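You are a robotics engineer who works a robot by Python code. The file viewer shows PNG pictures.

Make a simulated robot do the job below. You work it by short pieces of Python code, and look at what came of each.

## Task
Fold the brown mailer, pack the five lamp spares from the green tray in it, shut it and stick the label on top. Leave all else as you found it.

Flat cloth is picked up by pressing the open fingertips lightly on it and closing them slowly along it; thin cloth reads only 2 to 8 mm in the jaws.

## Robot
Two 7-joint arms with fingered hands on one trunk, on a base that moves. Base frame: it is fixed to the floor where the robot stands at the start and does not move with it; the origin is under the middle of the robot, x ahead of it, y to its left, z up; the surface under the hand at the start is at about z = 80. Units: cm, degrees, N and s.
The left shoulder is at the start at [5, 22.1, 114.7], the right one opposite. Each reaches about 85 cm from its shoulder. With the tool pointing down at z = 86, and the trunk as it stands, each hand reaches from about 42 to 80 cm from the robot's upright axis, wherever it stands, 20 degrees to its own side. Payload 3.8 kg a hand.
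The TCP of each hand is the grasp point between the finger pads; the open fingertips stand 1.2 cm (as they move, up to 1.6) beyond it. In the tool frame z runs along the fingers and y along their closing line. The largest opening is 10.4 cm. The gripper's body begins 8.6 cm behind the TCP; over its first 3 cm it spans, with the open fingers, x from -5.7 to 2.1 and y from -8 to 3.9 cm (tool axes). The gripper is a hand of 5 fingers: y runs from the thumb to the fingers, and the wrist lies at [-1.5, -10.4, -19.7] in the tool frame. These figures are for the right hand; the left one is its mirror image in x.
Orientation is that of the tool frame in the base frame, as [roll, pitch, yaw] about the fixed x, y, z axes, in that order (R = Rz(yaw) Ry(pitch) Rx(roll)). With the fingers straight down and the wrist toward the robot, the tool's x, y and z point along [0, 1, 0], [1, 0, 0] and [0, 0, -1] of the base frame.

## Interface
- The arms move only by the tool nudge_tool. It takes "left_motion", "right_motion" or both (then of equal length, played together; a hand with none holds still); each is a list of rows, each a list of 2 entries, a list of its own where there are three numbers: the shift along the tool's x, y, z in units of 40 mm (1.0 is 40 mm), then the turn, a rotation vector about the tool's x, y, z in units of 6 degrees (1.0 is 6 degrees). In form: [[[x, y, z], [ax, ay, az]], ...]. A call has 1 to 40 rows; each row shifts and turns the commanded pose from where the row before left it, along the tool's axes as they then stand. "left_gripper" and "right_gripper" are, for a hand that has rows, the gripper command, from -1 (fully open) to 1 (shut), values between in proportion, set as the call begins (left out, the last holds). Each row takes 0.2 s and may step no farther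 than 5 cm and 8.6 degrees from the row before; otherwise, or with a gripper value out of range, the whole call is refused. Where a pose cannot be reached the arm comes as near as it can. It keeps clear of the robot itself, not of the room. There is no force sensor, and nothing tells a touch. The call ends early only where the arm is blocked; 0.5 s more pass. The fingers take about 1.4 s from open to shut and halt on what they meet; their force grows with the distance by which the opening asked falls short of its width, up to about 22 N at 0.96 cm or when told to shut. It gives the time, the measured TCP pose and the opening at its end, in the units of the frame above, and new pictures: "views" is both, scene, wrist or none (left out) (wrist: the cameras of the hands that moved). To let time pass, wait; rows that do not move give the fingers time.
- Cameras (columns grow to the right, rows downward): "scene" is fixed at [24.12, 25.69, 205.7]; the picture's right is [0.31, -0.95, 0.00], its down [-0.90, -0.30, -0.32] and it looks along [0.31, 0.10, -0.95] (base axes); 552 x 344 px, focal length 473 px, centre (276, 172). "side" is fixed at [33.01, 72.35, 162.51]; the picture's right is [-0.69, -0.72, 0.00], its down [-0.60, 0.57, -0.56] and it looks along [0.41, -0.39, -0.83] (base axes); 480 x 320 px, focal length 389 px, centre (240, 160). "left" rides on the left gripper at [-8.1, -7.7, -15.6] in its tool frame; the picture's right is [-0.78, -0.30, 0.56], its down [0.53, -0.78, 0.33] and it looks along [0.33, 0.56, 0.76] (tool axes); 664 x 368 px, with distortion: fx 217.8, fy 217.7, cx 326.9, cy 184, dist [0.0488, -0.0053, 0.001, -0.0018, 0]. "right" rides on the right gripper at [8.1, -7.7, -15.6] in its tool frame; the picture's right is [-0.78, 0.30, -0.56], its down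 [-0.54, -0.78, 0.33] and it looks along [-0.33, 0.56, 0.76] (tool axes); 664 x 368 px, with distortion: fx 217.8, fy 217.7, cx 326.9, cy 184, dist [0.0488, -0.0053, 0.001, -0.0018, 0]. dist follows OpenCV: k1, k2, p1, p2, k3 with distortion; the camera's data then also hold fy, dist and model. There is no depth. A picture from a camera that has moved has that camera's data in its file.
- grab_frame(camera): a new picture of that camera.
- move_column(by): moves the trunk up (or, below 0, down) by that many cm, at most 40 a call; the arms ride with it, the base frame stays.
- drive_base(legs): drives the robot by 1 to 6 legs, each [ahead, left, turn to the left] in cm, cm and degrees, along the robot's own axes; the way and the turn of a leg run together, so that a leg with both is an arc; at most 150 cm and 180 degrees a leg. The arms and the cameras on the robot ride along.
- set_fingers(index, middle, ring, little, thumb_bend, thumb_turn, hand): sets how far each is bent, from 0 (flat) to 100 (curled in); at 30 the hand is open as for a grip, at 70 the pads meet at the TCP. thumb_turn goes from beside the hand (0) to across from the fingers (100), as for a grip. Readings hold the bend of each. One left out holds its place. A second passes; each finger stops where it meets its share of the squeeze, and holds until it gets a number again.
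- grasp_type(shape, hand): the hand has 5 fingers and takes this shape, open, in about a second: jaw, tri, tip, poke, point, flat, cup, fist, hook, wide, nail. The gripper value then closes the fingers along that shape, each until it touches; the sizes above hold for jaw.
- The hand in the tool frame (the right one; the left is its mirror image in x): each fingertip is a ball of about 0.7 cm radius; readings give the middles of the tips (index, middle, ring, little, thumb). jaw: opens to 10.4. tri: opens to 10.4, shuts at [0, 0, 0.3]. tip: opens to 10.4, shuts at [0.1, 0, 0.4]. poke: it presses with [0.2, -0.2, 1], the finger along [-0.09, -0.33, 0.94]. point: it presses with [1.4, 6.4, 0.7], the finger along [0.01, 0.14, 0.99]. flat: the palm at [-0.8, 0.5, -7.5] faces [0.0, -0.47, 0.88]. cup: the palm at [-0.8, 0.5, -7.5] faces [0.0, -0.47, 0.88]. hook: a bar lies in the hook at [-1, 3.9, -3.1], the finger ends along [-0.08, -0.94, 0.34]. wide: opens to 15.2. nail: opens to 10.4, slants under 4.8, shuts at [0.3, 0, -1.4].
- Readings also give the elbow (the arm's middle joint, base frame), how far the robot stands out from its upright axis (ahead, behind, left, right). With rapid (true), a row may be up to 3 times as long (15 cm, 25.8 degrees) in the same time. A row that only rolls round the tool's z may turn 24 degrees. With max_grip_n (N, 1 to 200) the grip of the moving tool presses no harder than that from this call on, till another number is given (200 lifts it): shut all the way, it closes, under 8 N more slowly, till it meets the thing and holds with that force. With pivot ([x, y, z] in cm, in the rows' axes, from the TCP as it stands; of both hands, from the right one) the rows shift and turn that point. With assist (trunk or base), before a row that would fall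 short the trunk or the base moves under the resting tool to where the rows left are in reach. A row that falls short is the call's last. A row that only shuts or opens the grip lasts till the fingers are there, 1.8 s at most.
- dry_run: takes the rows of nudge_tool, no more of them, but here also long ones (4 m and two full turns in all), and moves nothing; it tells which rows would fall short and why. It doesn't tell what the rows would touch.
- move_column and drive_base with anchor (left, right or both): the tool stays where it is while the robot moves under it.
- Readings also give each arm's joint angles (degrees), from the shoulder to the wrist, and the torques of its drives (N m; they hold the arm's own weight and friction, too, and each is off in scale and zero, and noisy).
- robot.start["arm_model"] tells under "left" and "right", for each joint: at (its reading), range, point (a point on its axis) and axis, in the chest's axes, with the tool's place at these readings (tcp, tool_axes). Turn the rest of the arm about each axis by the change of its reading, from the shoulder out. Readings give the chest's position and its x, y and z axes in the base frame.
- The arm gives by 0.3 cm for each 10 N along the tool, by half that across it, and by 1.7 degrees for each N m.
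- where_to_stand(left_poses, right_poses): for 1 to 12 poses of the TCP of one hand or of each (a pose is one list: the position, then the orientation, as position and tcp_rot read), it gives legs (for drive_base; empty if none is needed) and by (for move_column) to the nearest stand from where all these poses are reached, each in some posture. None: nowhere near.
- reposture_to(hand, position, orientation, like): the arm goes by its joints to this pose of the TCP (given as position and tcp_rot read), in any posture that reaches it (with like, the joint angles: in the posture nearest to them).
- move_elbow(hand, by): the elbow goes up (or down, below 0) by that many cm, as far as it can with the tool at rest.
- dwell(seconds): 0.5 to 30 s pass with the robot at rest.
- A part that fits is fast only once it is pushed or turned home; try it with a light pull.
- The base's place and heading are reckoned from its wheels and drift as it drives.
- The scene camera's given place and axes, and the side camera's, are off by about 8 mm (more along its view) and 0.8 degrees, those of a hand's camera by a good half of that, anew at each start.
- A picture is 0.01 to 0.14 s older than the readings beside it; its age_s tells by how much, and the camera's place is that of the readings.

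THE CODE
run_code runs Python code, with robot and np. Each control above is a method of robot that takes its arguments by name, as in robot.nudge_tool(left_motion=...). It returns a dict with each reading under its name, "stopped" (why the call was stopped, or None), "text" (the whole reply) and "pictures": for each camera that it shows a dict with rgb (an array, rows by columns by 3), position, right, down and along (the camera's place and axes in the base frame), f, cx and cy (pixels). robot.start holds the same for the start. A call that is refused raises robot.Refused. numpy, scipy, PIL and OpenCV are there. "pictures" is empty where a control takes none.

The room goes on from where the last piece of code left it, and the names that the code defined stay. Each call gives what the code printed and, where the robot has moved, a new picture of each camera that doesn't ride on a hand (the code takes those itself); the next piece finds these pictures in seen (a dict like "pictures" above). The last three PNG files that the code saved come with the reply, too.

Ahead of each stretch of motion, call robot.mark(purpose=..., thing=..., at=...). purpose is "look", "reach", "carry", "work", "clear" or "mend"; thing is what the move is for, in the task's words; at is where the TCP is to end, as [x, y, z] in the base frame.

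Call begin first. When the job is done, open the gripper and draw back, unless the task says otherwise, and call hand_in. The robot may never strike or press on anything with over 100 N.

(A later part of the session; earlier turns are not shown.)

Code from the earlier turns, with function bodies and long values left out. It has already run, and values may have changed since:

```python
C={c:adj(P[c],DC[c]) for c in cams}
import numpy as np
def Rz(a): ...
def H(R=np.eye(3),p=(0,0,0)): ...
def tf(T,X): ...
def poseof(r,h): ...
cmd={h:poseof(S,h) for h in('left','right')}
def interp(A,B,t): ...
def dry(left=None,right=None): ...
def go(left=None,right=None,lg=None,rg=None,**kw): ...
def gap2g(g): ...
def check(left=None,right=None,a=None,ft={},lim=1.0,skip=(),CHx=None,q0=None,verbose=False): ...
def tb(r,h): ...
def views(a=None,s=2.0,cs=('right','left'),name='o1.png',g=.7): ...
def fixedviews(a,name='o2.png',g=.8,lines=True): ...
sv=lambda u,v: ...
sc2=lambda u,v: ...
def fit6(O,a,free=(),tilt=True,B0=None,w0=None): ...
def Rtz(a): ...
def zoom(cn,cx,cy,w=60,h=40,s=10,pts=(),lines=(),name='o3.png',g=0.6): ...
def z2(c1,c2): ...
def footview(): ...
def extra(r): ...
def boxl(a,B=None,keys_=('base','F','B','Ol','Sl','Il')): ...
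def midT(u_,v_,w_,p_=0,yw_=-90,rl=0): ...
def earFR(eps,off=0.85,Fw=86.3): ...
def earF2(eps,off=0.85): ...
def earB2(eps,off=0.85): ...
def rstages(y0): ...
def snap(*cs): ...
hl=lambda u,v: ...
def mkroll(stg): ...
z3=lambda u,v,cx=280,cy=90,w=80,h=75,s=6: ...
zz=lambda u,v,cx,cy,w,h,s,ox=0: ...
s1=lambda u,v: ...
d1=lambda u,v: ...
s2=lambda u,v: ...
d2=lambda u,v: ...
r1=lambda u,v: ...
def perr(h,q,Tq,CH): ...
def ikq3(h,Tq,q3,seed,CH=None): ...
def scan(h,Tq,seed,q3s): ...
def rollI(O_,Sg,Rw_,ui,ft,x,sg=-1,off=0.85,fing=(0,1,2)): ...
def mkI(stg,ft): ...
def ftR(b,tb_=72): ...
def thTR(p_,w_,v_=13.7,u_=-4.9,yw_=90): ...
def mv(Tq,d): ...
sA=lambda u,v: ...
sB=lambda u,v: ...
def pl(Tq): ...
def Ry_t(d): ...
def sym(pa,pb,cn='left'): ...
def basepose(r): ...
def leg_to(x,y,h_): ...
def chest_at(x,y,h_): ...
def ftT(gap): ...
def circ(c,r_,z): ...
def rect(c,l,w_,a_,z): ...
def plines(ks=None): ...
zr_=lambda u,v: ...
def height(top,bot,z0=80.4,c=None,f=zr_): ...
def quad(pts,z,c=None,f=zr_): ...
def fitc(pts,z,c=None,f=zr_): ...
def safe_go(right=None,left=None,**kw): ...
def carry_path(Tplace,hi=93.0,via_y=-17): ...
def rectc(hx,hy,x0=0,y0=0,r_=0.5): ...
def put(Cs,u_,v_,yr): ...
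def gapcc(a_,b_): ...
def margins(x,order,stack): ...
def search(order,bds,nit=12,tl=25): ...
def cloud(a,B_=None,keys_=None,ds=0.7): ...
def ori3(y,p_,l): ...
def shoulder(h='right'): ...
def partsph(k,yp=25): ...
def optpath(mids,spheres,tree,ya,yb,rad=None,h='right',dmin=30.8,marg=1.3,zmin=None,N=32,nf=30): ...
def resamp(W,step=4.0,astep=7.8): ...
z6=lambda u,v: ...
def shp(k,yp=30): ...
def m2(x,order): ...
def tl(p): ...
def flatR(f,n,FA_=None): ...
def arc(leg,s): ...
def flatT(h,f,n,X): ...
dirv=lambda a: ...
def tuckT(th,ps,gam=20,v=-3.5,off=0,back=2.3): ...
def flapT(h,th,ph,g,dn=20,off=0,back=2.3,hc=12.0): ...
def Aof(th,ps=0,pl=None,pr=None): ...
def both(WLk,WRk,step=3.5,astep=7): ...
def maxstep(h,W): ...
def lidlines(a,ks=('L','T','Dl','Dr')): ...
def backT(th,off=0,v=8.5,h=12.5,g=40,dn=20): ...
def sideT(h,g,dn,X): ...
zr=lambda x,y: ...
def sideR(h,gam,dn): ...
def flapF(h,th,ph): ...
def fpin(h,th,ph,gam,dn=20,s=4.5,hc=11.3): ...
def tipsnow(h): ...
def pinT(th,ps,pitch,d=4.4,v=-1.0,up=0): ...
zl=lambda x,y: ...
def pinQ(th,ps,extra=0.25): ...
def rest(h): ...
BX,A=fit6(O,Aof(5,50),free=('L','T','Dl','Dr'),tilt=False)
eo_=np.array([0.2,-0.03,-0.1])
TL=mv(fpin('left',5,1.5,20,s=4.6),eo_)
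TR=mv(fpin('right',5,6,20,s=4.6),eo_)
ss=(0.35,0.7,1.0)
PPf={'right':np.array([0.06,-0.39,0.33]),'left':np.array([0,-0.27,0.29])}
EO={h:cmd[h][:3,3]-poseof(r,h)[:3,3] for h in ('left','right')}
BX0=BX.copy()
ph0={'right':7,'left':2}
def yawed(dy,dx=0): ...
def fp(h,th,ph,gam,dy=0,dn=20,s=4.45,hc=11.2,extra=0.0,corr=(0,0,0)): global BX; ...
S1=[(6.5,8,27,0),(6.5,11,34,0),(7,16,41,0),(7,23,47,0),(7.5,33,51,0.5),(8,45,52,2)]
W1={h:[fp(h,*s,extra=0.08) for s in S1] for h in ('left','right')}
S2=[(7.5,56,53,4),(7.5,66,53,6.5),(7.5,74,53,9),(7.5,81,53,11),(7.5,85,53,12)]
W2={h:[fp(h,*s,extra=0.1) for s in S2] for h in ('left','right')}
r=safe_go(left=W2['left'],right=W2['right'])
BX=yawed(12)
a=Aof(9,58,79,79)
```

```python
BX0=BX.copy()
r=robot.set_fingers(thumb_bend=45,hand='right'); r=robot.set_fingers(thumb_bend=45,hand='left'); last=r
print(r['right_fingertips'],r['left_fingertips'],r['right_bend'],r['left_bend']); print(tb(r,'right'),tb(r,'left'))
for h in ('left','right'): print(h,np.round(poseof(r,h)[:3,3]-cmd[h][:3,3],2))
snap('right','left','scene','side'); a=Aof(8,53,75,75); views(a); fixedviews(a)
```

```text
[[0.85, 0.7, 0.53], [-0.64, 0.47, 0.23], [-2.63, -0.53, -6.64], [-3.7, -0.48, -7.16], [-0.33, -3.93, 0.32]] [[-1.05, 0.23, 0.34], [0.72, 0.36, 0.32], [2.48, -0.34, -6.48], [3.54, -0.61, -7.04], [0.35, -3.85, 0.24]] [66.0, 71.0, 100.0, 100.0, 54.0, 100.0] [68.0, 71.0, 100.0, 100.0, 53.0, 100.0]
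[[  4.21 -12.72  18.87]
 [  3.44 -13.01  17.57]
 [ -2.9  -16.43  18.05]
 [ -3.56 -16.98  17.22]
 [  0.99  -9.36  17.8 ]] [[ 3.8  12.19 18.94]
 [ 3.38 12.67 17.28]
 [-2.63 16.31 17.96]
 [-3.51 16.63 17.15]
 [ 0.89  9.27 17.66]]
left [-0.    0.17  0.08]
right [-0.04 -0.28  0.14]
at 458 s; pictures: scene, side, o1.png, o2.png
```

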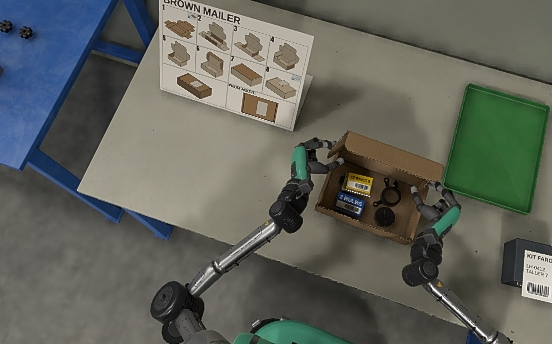

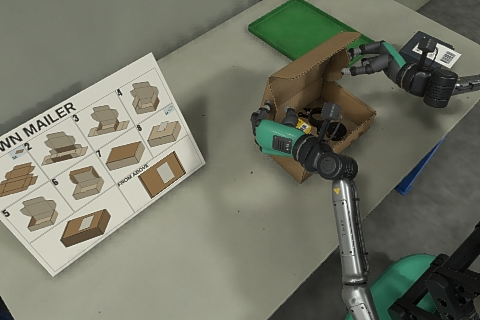

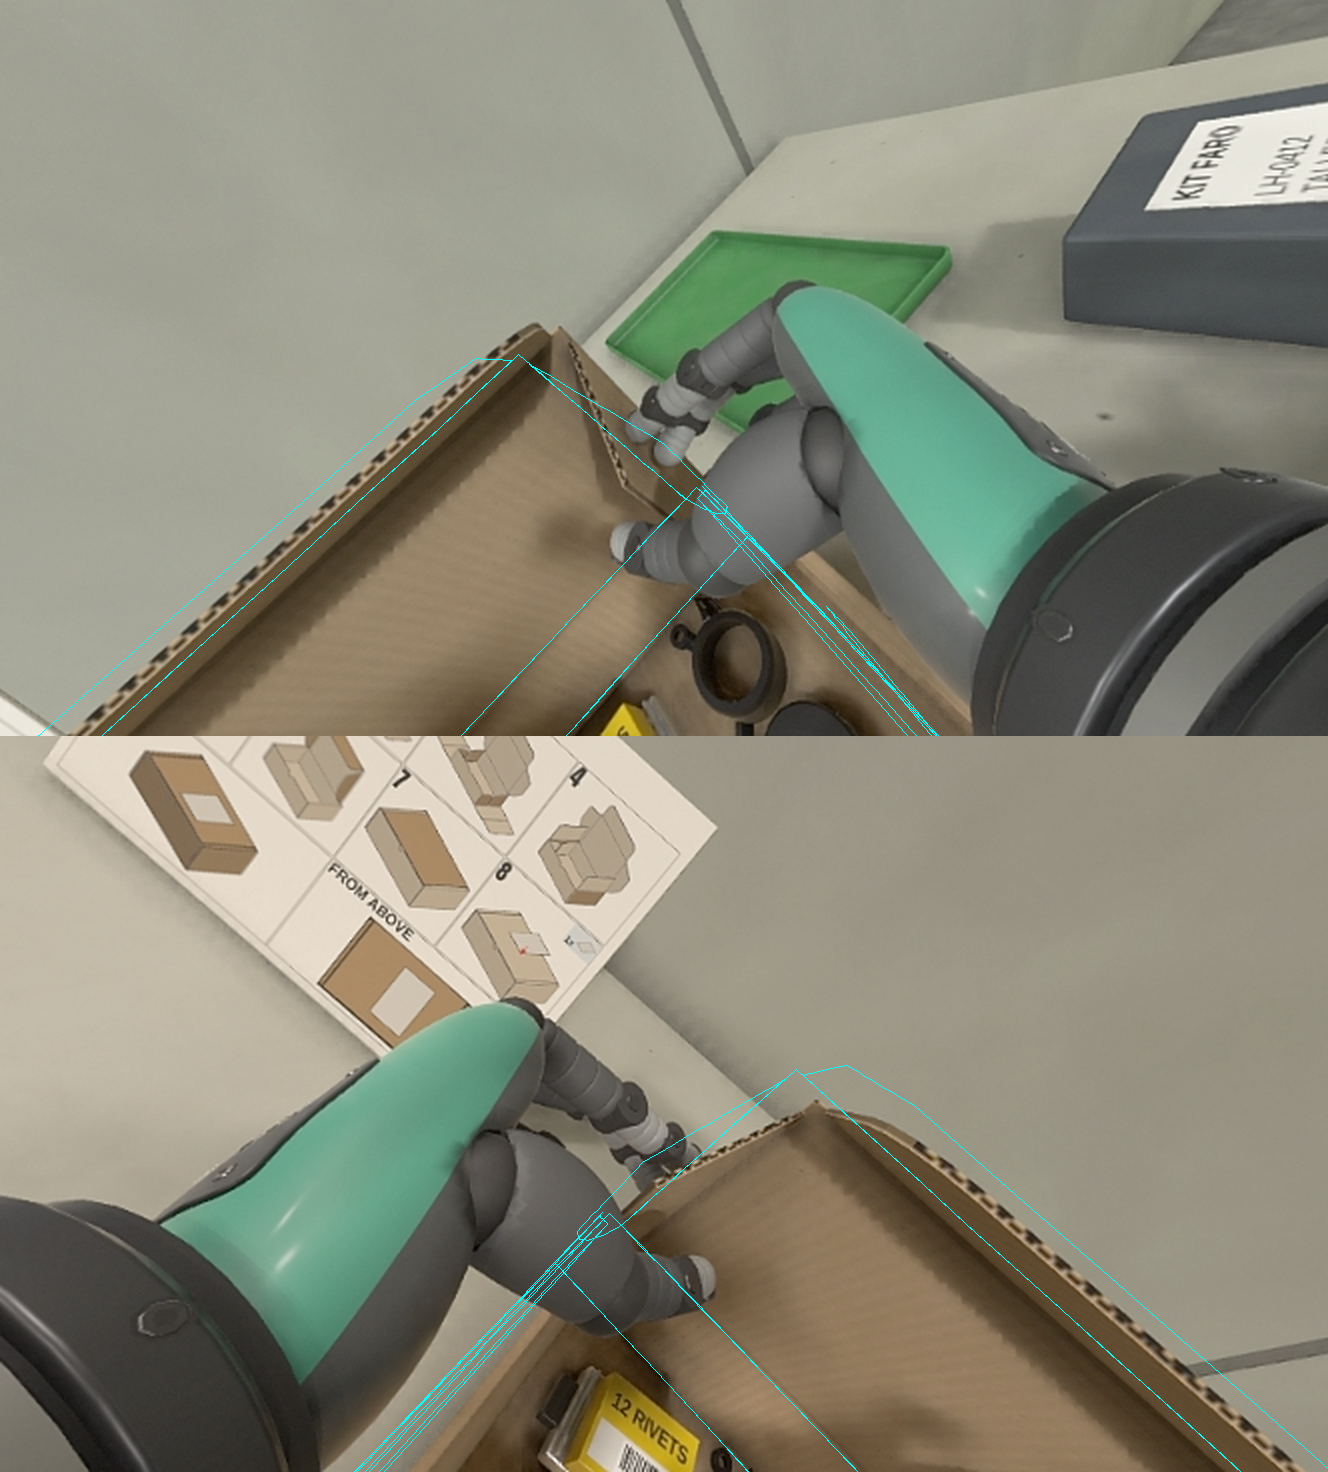

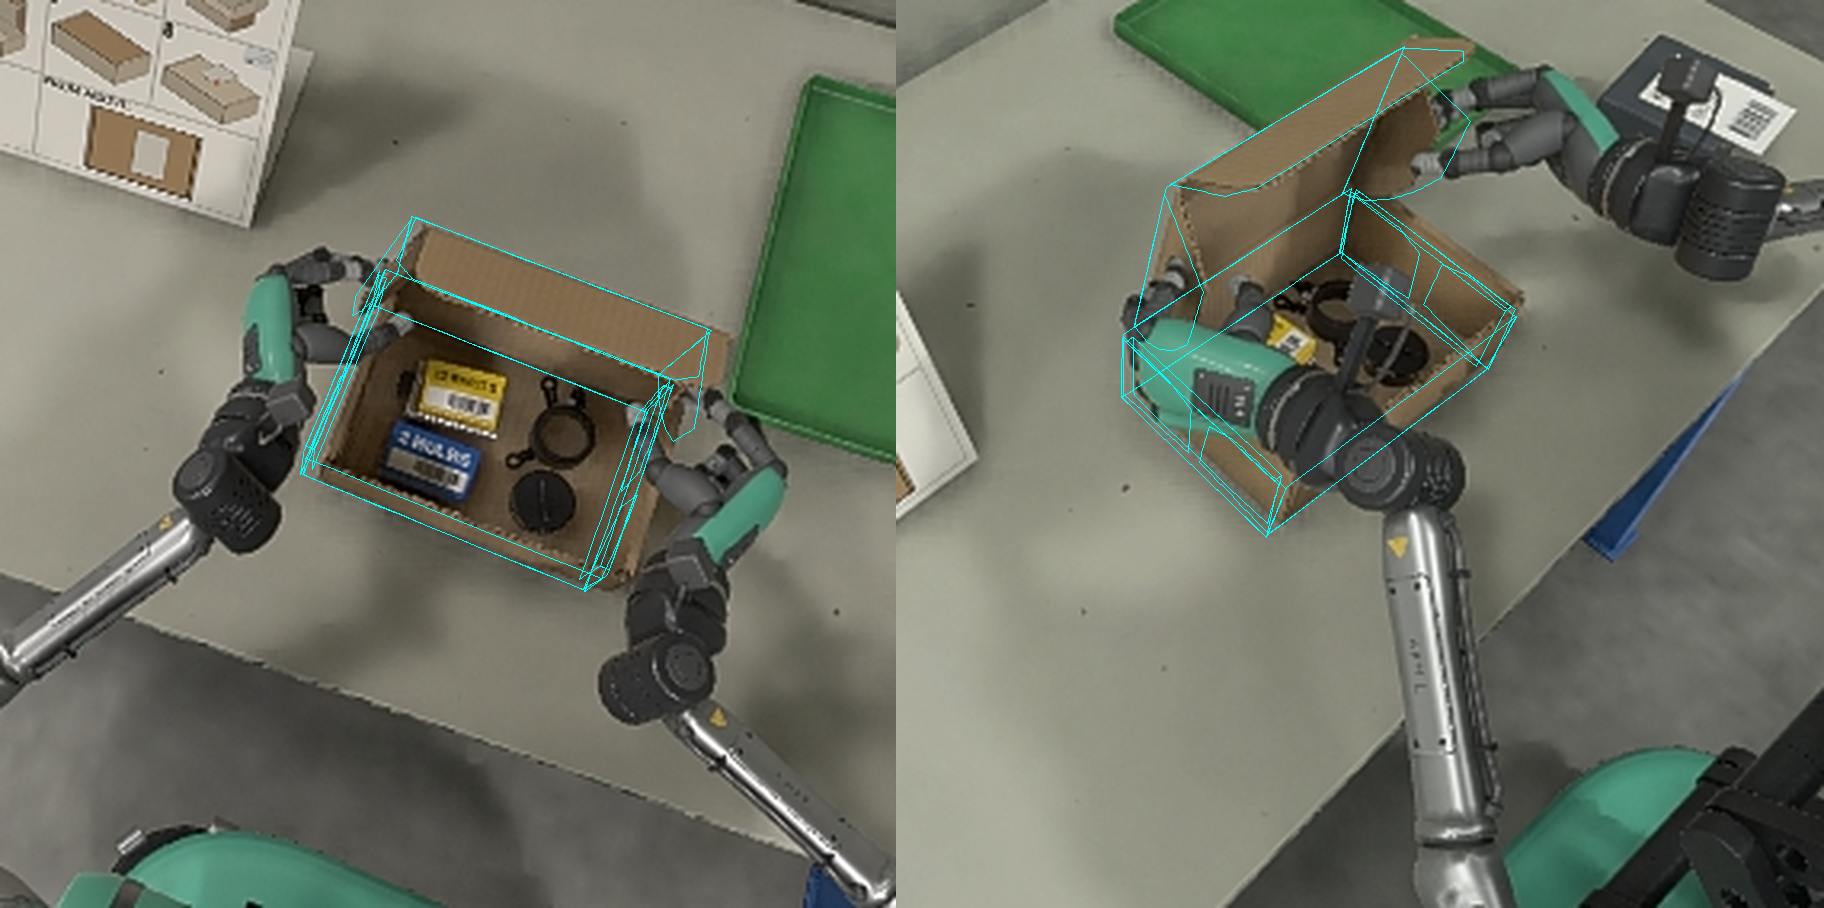

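```python
zoom('right',330,230,130,85,6,name='o1.png',g=.7); zoom('left',340,230,130,85,6,name='o3.png',g=.7); fixedviews(a,lines=False)
```

```text
at 458 s; pictures: o1.png, o3.png, o2.png
```

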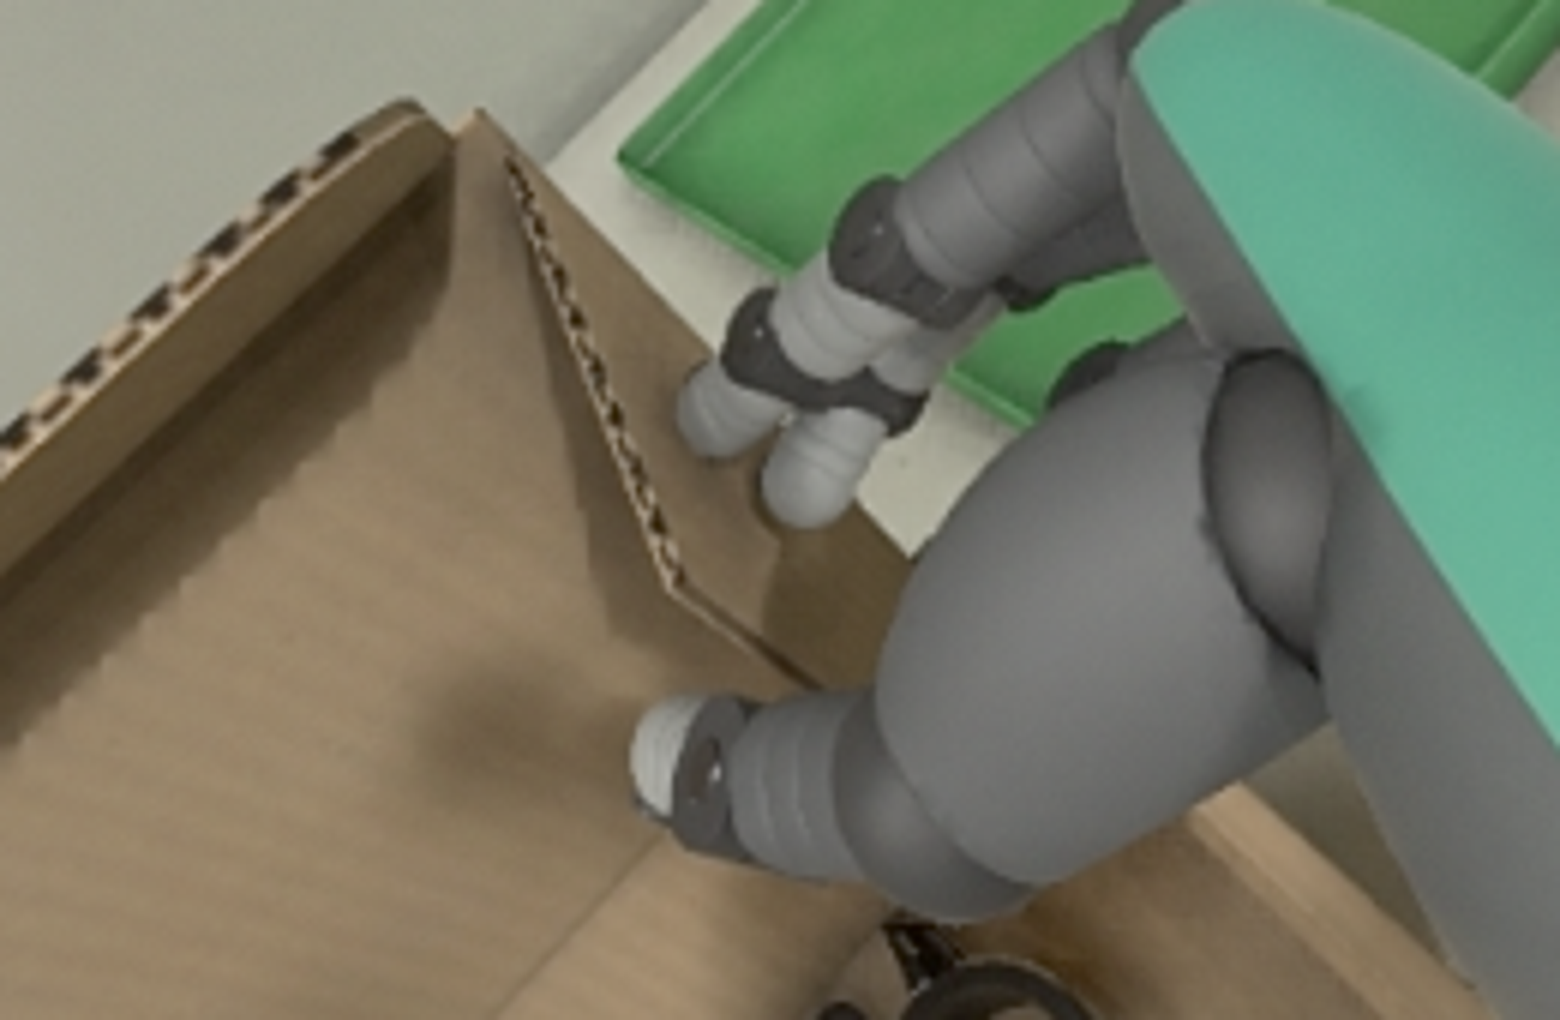

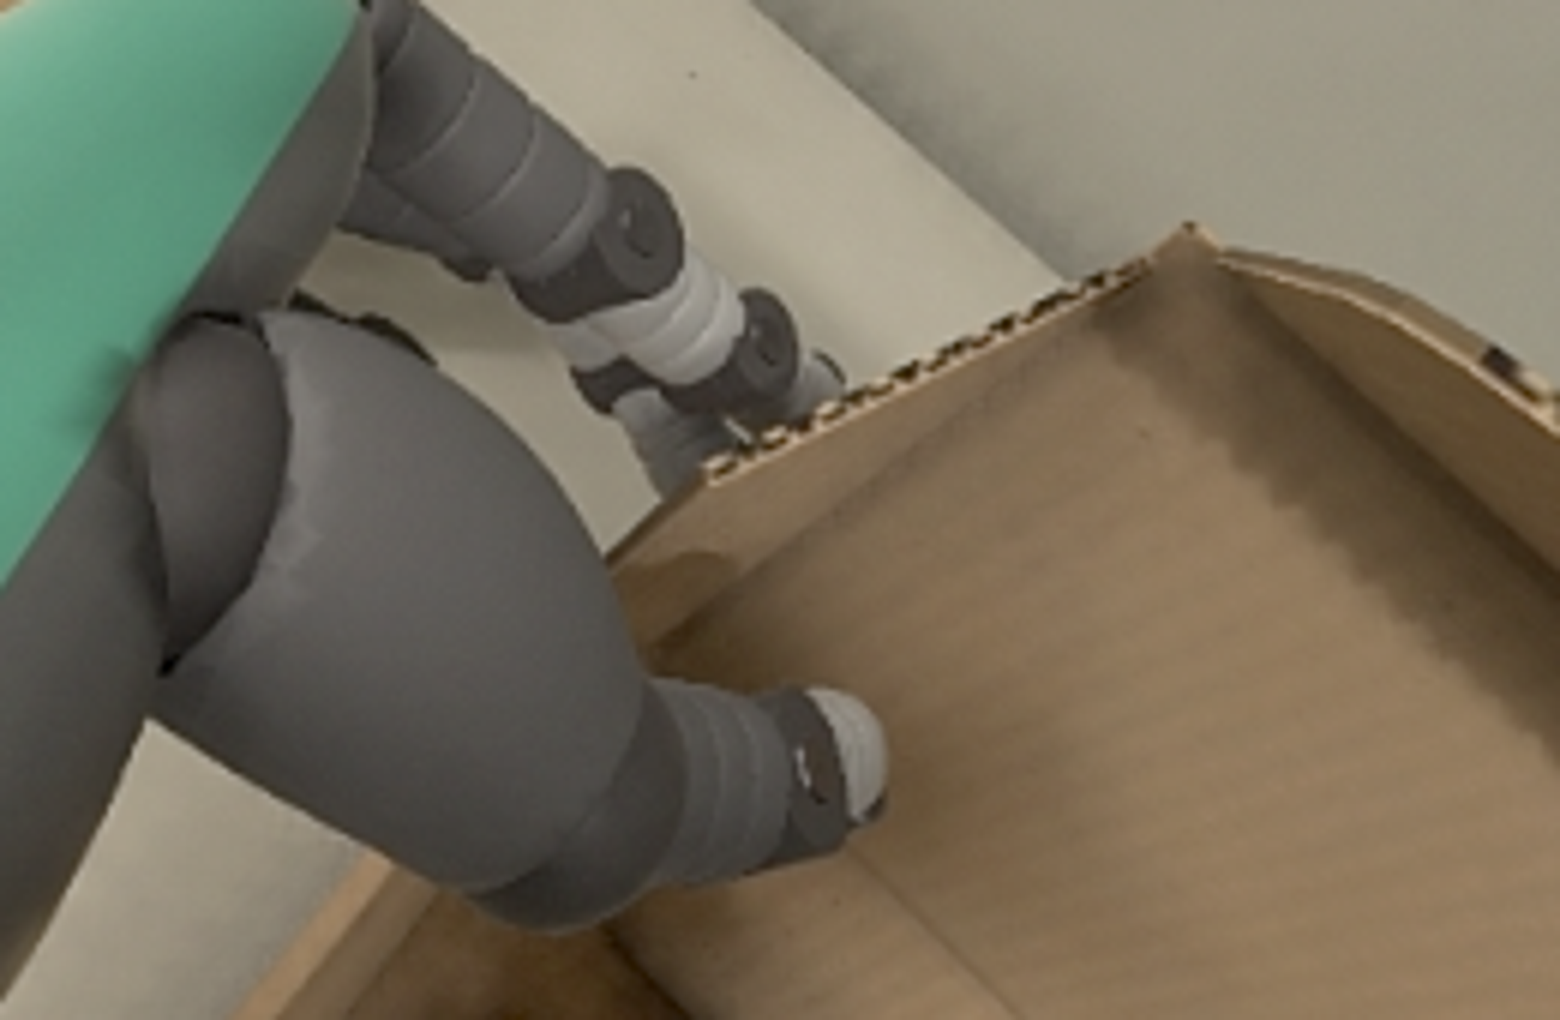

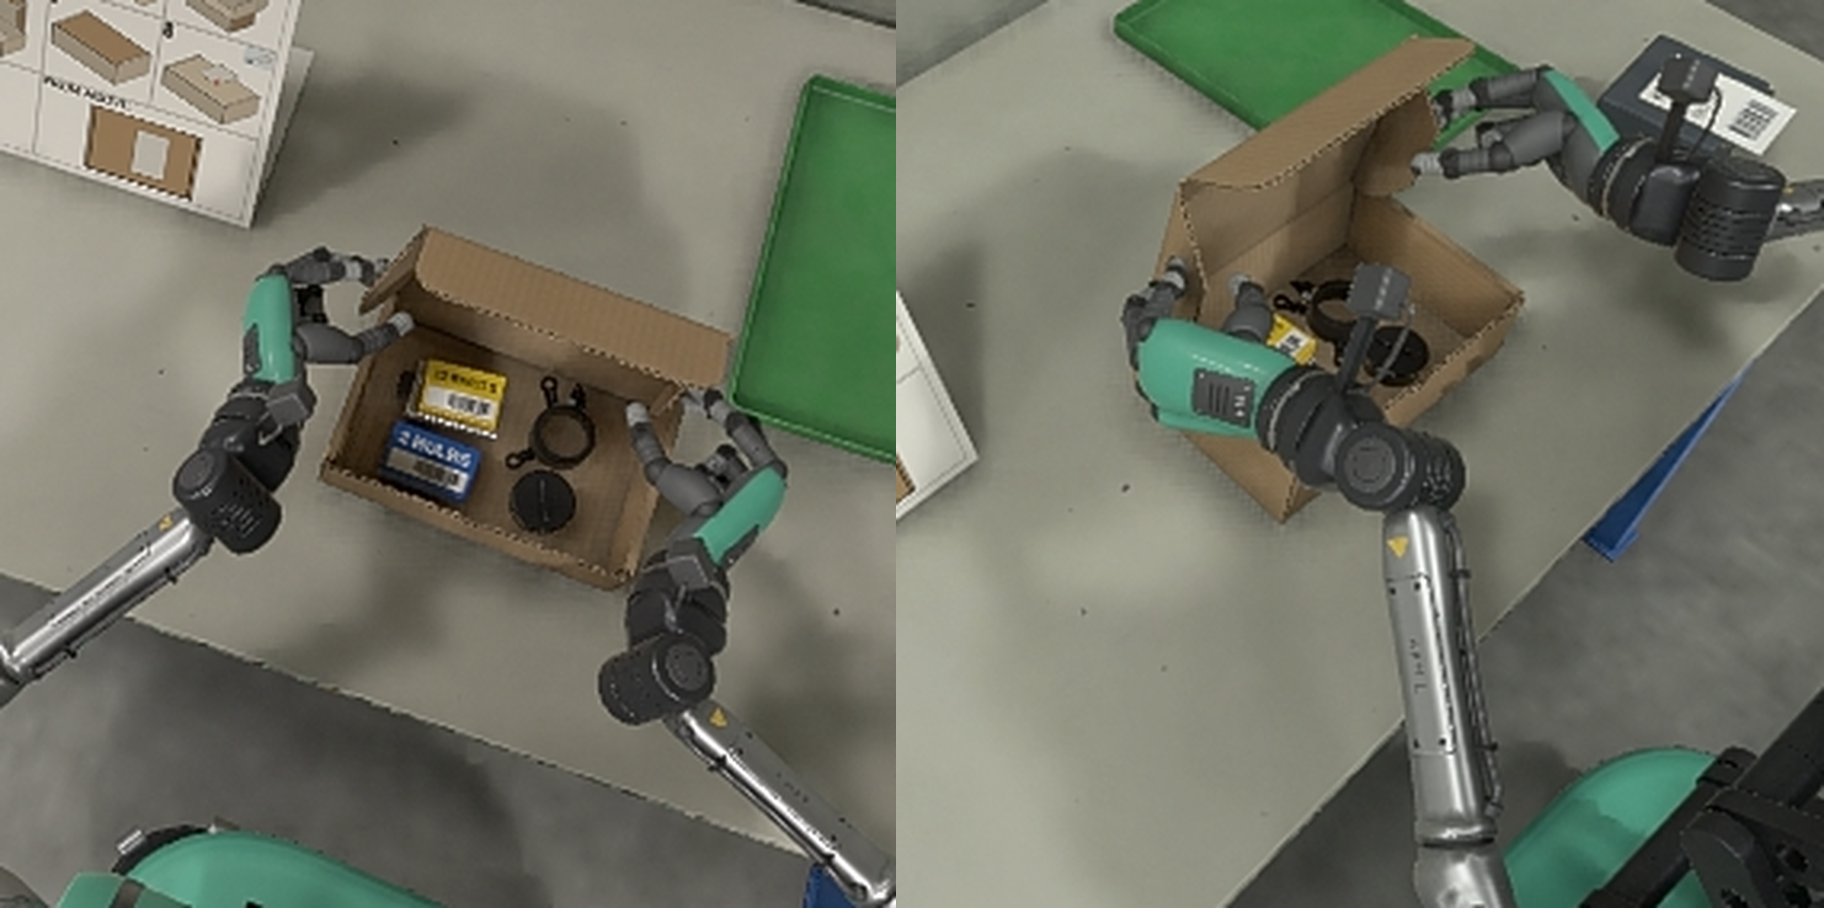

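```python
zr=lambda x,y:(200+x/6-0.5,145+y/6-0.5); zl=lambda x,y:(210+x/6-0.5,145+y/6-0.5)
O=[('right',zr(477,112),'L',32.55,-11.45),('right',zr(677,587),'Dr',29.6,-18.15),('left',zl(1190,228),'L',32.55,11.45),('left',zl(708,470),'Dl',29.6,18.15),
 ('scene',sc2(326,459),'F',-15.85,12.55),('scene',sc2(321,478),'F',-8.45,12.55),('scene',sc2(612,590),'F',-8.45,-12.55),('scene',sc2(428,226),'L',32.55,11.45),('scene',sc2(731,336),'L',32.55,-11.45),('scene',sc2(365,297),'Dl',29.6,18.15),('scene',sc2(432,289),'T',39.5,9.0),('scene',sc2(690,385),'T',39.5,-9.0),
 ('side',sv(1284,521),'F',-8.45,12.55),('side',sv(1524,298),'F',-15.85,-12.55),('side',sv(1181,183),'L',32.55,11.45),('side',sv(1413,37),'L',32.55,-11.45),('side',sv(1350,243),'B',8.45,-12.1),('side',sv(1255,187),'T',39.5,9.0),('side',sv(1472,52),'T',39.5,-9.0)]
BX,A=fit6(O,Aof(8,53,60,103),free=('L','T','Dl','Dr'),tilt=False)
views(A); fixedviews(A); print(A['L']+A['B']-90); print(tb(r,'right'),tb(r,'left'))
```

```text
fit [ 65.78  15.07  -3.46   0.    -0.    -0.    13.19  50.62  67.55 106.27] ('L', 'T', 'Dl', 'Dr')
 res [[-0.6, 0.2], [0.0, 0.0], [0.3, -0.1], [0.0, -0.1], [0.1, 0.2], [0.1, 0.0], [-0.4, -0.1], [0.0, 0.0], [0.0, 0.0], [-0.0, 0.1], [0.3, 0.1], [-0.0, -0.1], [-0.2, -0.1], [-0.0, 0.1], [0.2, -0.1], [0.2, 0.0], [-0.5, 0.0], [1.1, -0.5], [-0.0, 0.1]]
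10.065568829109694
[[  3.45 -11.23  18.87]
 [  2.68 -11.51  17.57]
 [ -3.72 -14.82  18.05]
 [ -4.39 -15.36  17.22]
 [  0.29  -7.81  17.8 ]] [[ 3.47 13.68 18.94]
 [ 3.06 14.17 17.28]
 [-2.88 17.92 17.96]
 [-3.75 18.25 17.15]
 [ 0.51 10.82 17.66]]
at 458 s; pictures: o1.png, o2.png
```

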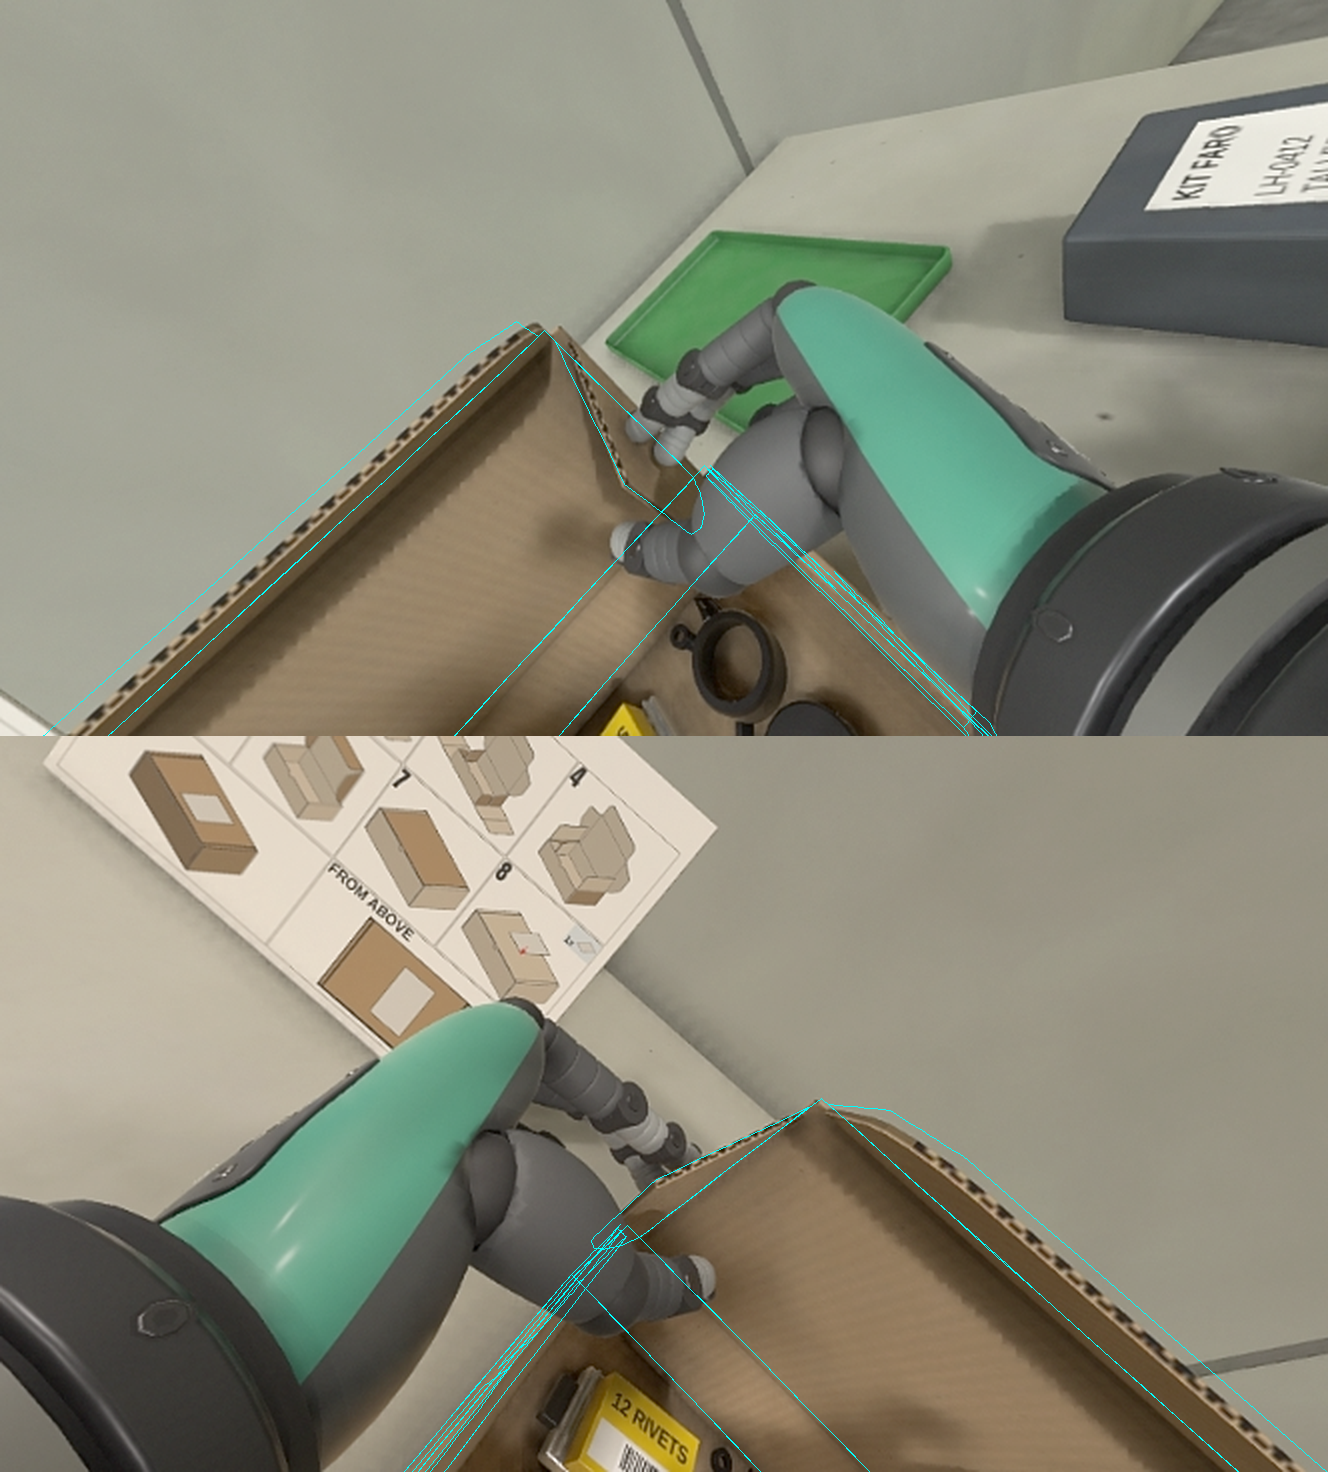

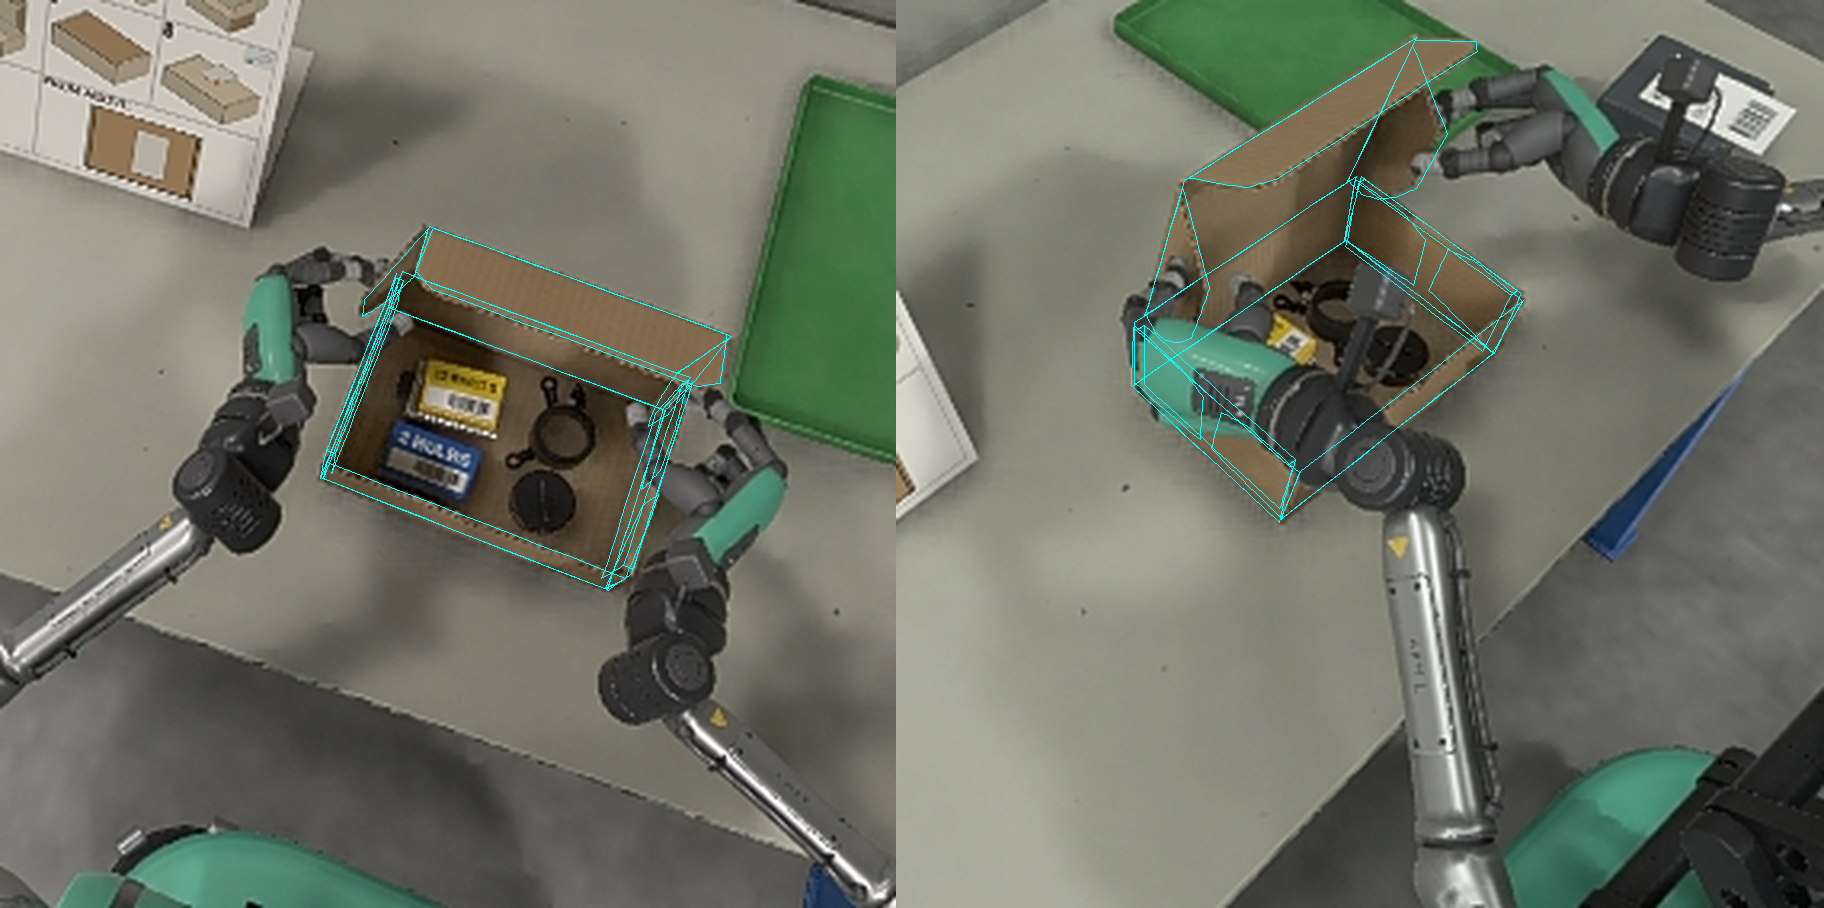

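```python
A['T']=55
def fpos(h,th,ph,s,hc):
    o,eh,ef,eo=flapF(h,th,ph); return tf(BX,o+hc*eh+s*ef+0.85*eo)
HC={'right':11.53,'left':11.38}; REF={'right':(cmd['right'].copy(),fpos('right',10,106,3.77,11.53)),'left':(cmd['left'].copy(),fpos('left',10,67.5,4.35,11.38))}
def fT(h,th,ph,s): return mv(REF[h][0],fpos(h,th,ph,s,HC[h])-REF[h][1])
SL=[(10,78,4.22),(10.5,89,4.08),(12,98,3.97),(14.5,104,3.9),(17,106,3.87)]
WL=[fT('left',*s) for s in SL]; WR=[fT('right',s[0],106,3.77) for s in SL]
S3=[22,27,32,37,41,45]
WL3=[fT('left',t_,106,3.87) for t_ in S3]; WR3=[fT('right',t_,106,3.77) for t_ in S3]
print(dry(left=WL+WL3,right=WR+WR3)[:40])
FTn={h:np.array(r[h+'_fingertips']) for h in ('left','right')}
check(WL3[-1:],WR3[-1:],Aof(45,55,104,104),ft=FTn,lim=1.8)
r=safe_go(left=WL,right=WR)
snap('right','left','scene','side'); a=Aof(17,55,104,106); views(a); fixedviews(a)
print(tb(r,'right'),tb(r,'left'))
```

```text
every row is in reach
left fingertips at
rows 1 ik err {'left': np.float64(0.0), 'right': np.float64(0.0)} end q {'left': [7, 39, -18, 125, -12, -48, 127], 'right': [51, 35, -72, 117, -21, -79, 158]}
  l Dl/index_tip -0.61@0; r Dr/index_tip -0.50@0; r Dr/middle_tip 0.12@0; l Dl/middle_tip 0.22@0; l Dl/index 0.26@0; r Dr/index 0.33@0; l Dl/thumb 0.74@0; r Dr/middle 1.08@0; l Dl/thumb_tip 1.11@0; r Dr/thumb 1.17@0; l Dl/middle 1.18@0; r Dr/thumb_tip 1.52@0; r T/thumb 1.73@0
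>> None ["left joints allow a turn about the tool's z of: [330.0, -110.0]", "right joints allow a turn about the tool's z of: [110.0, -210.0]"]
left [67.6, 26.11, 97.32] [-179.8, 70.1, 138.8] off [-0.16  0.09 -0.03] 0.1 gap 2.96 q [19, 39, -20, 122, -3, -53, 123]
right [66.24, 4.19, 97.64] [179.1, -70.3, 33.1] off [-0.06  0.01  0.12] 0.5 gap 3.18 q [58, 33, -69, 114, -13, -78, 154]
[[  2.06 -10.81  18.13]
 [  1.39 -11.21  16.76]
 [ -4.99 -14.57  17.2 ]
 [ -5.65 -15.11  16.37]
 [ -1.02  -7.53  17.  ]] [[ 1.83 10.9  17.99]
 [ 1.42 11.38 16.33]
 [-4.53 15.13 16.99]
 [-5.4  15.46 16.19]
 [-1.13  8.03 16.71]]
at 460 s; pictures: scene, side, o1.png, o2.png
```

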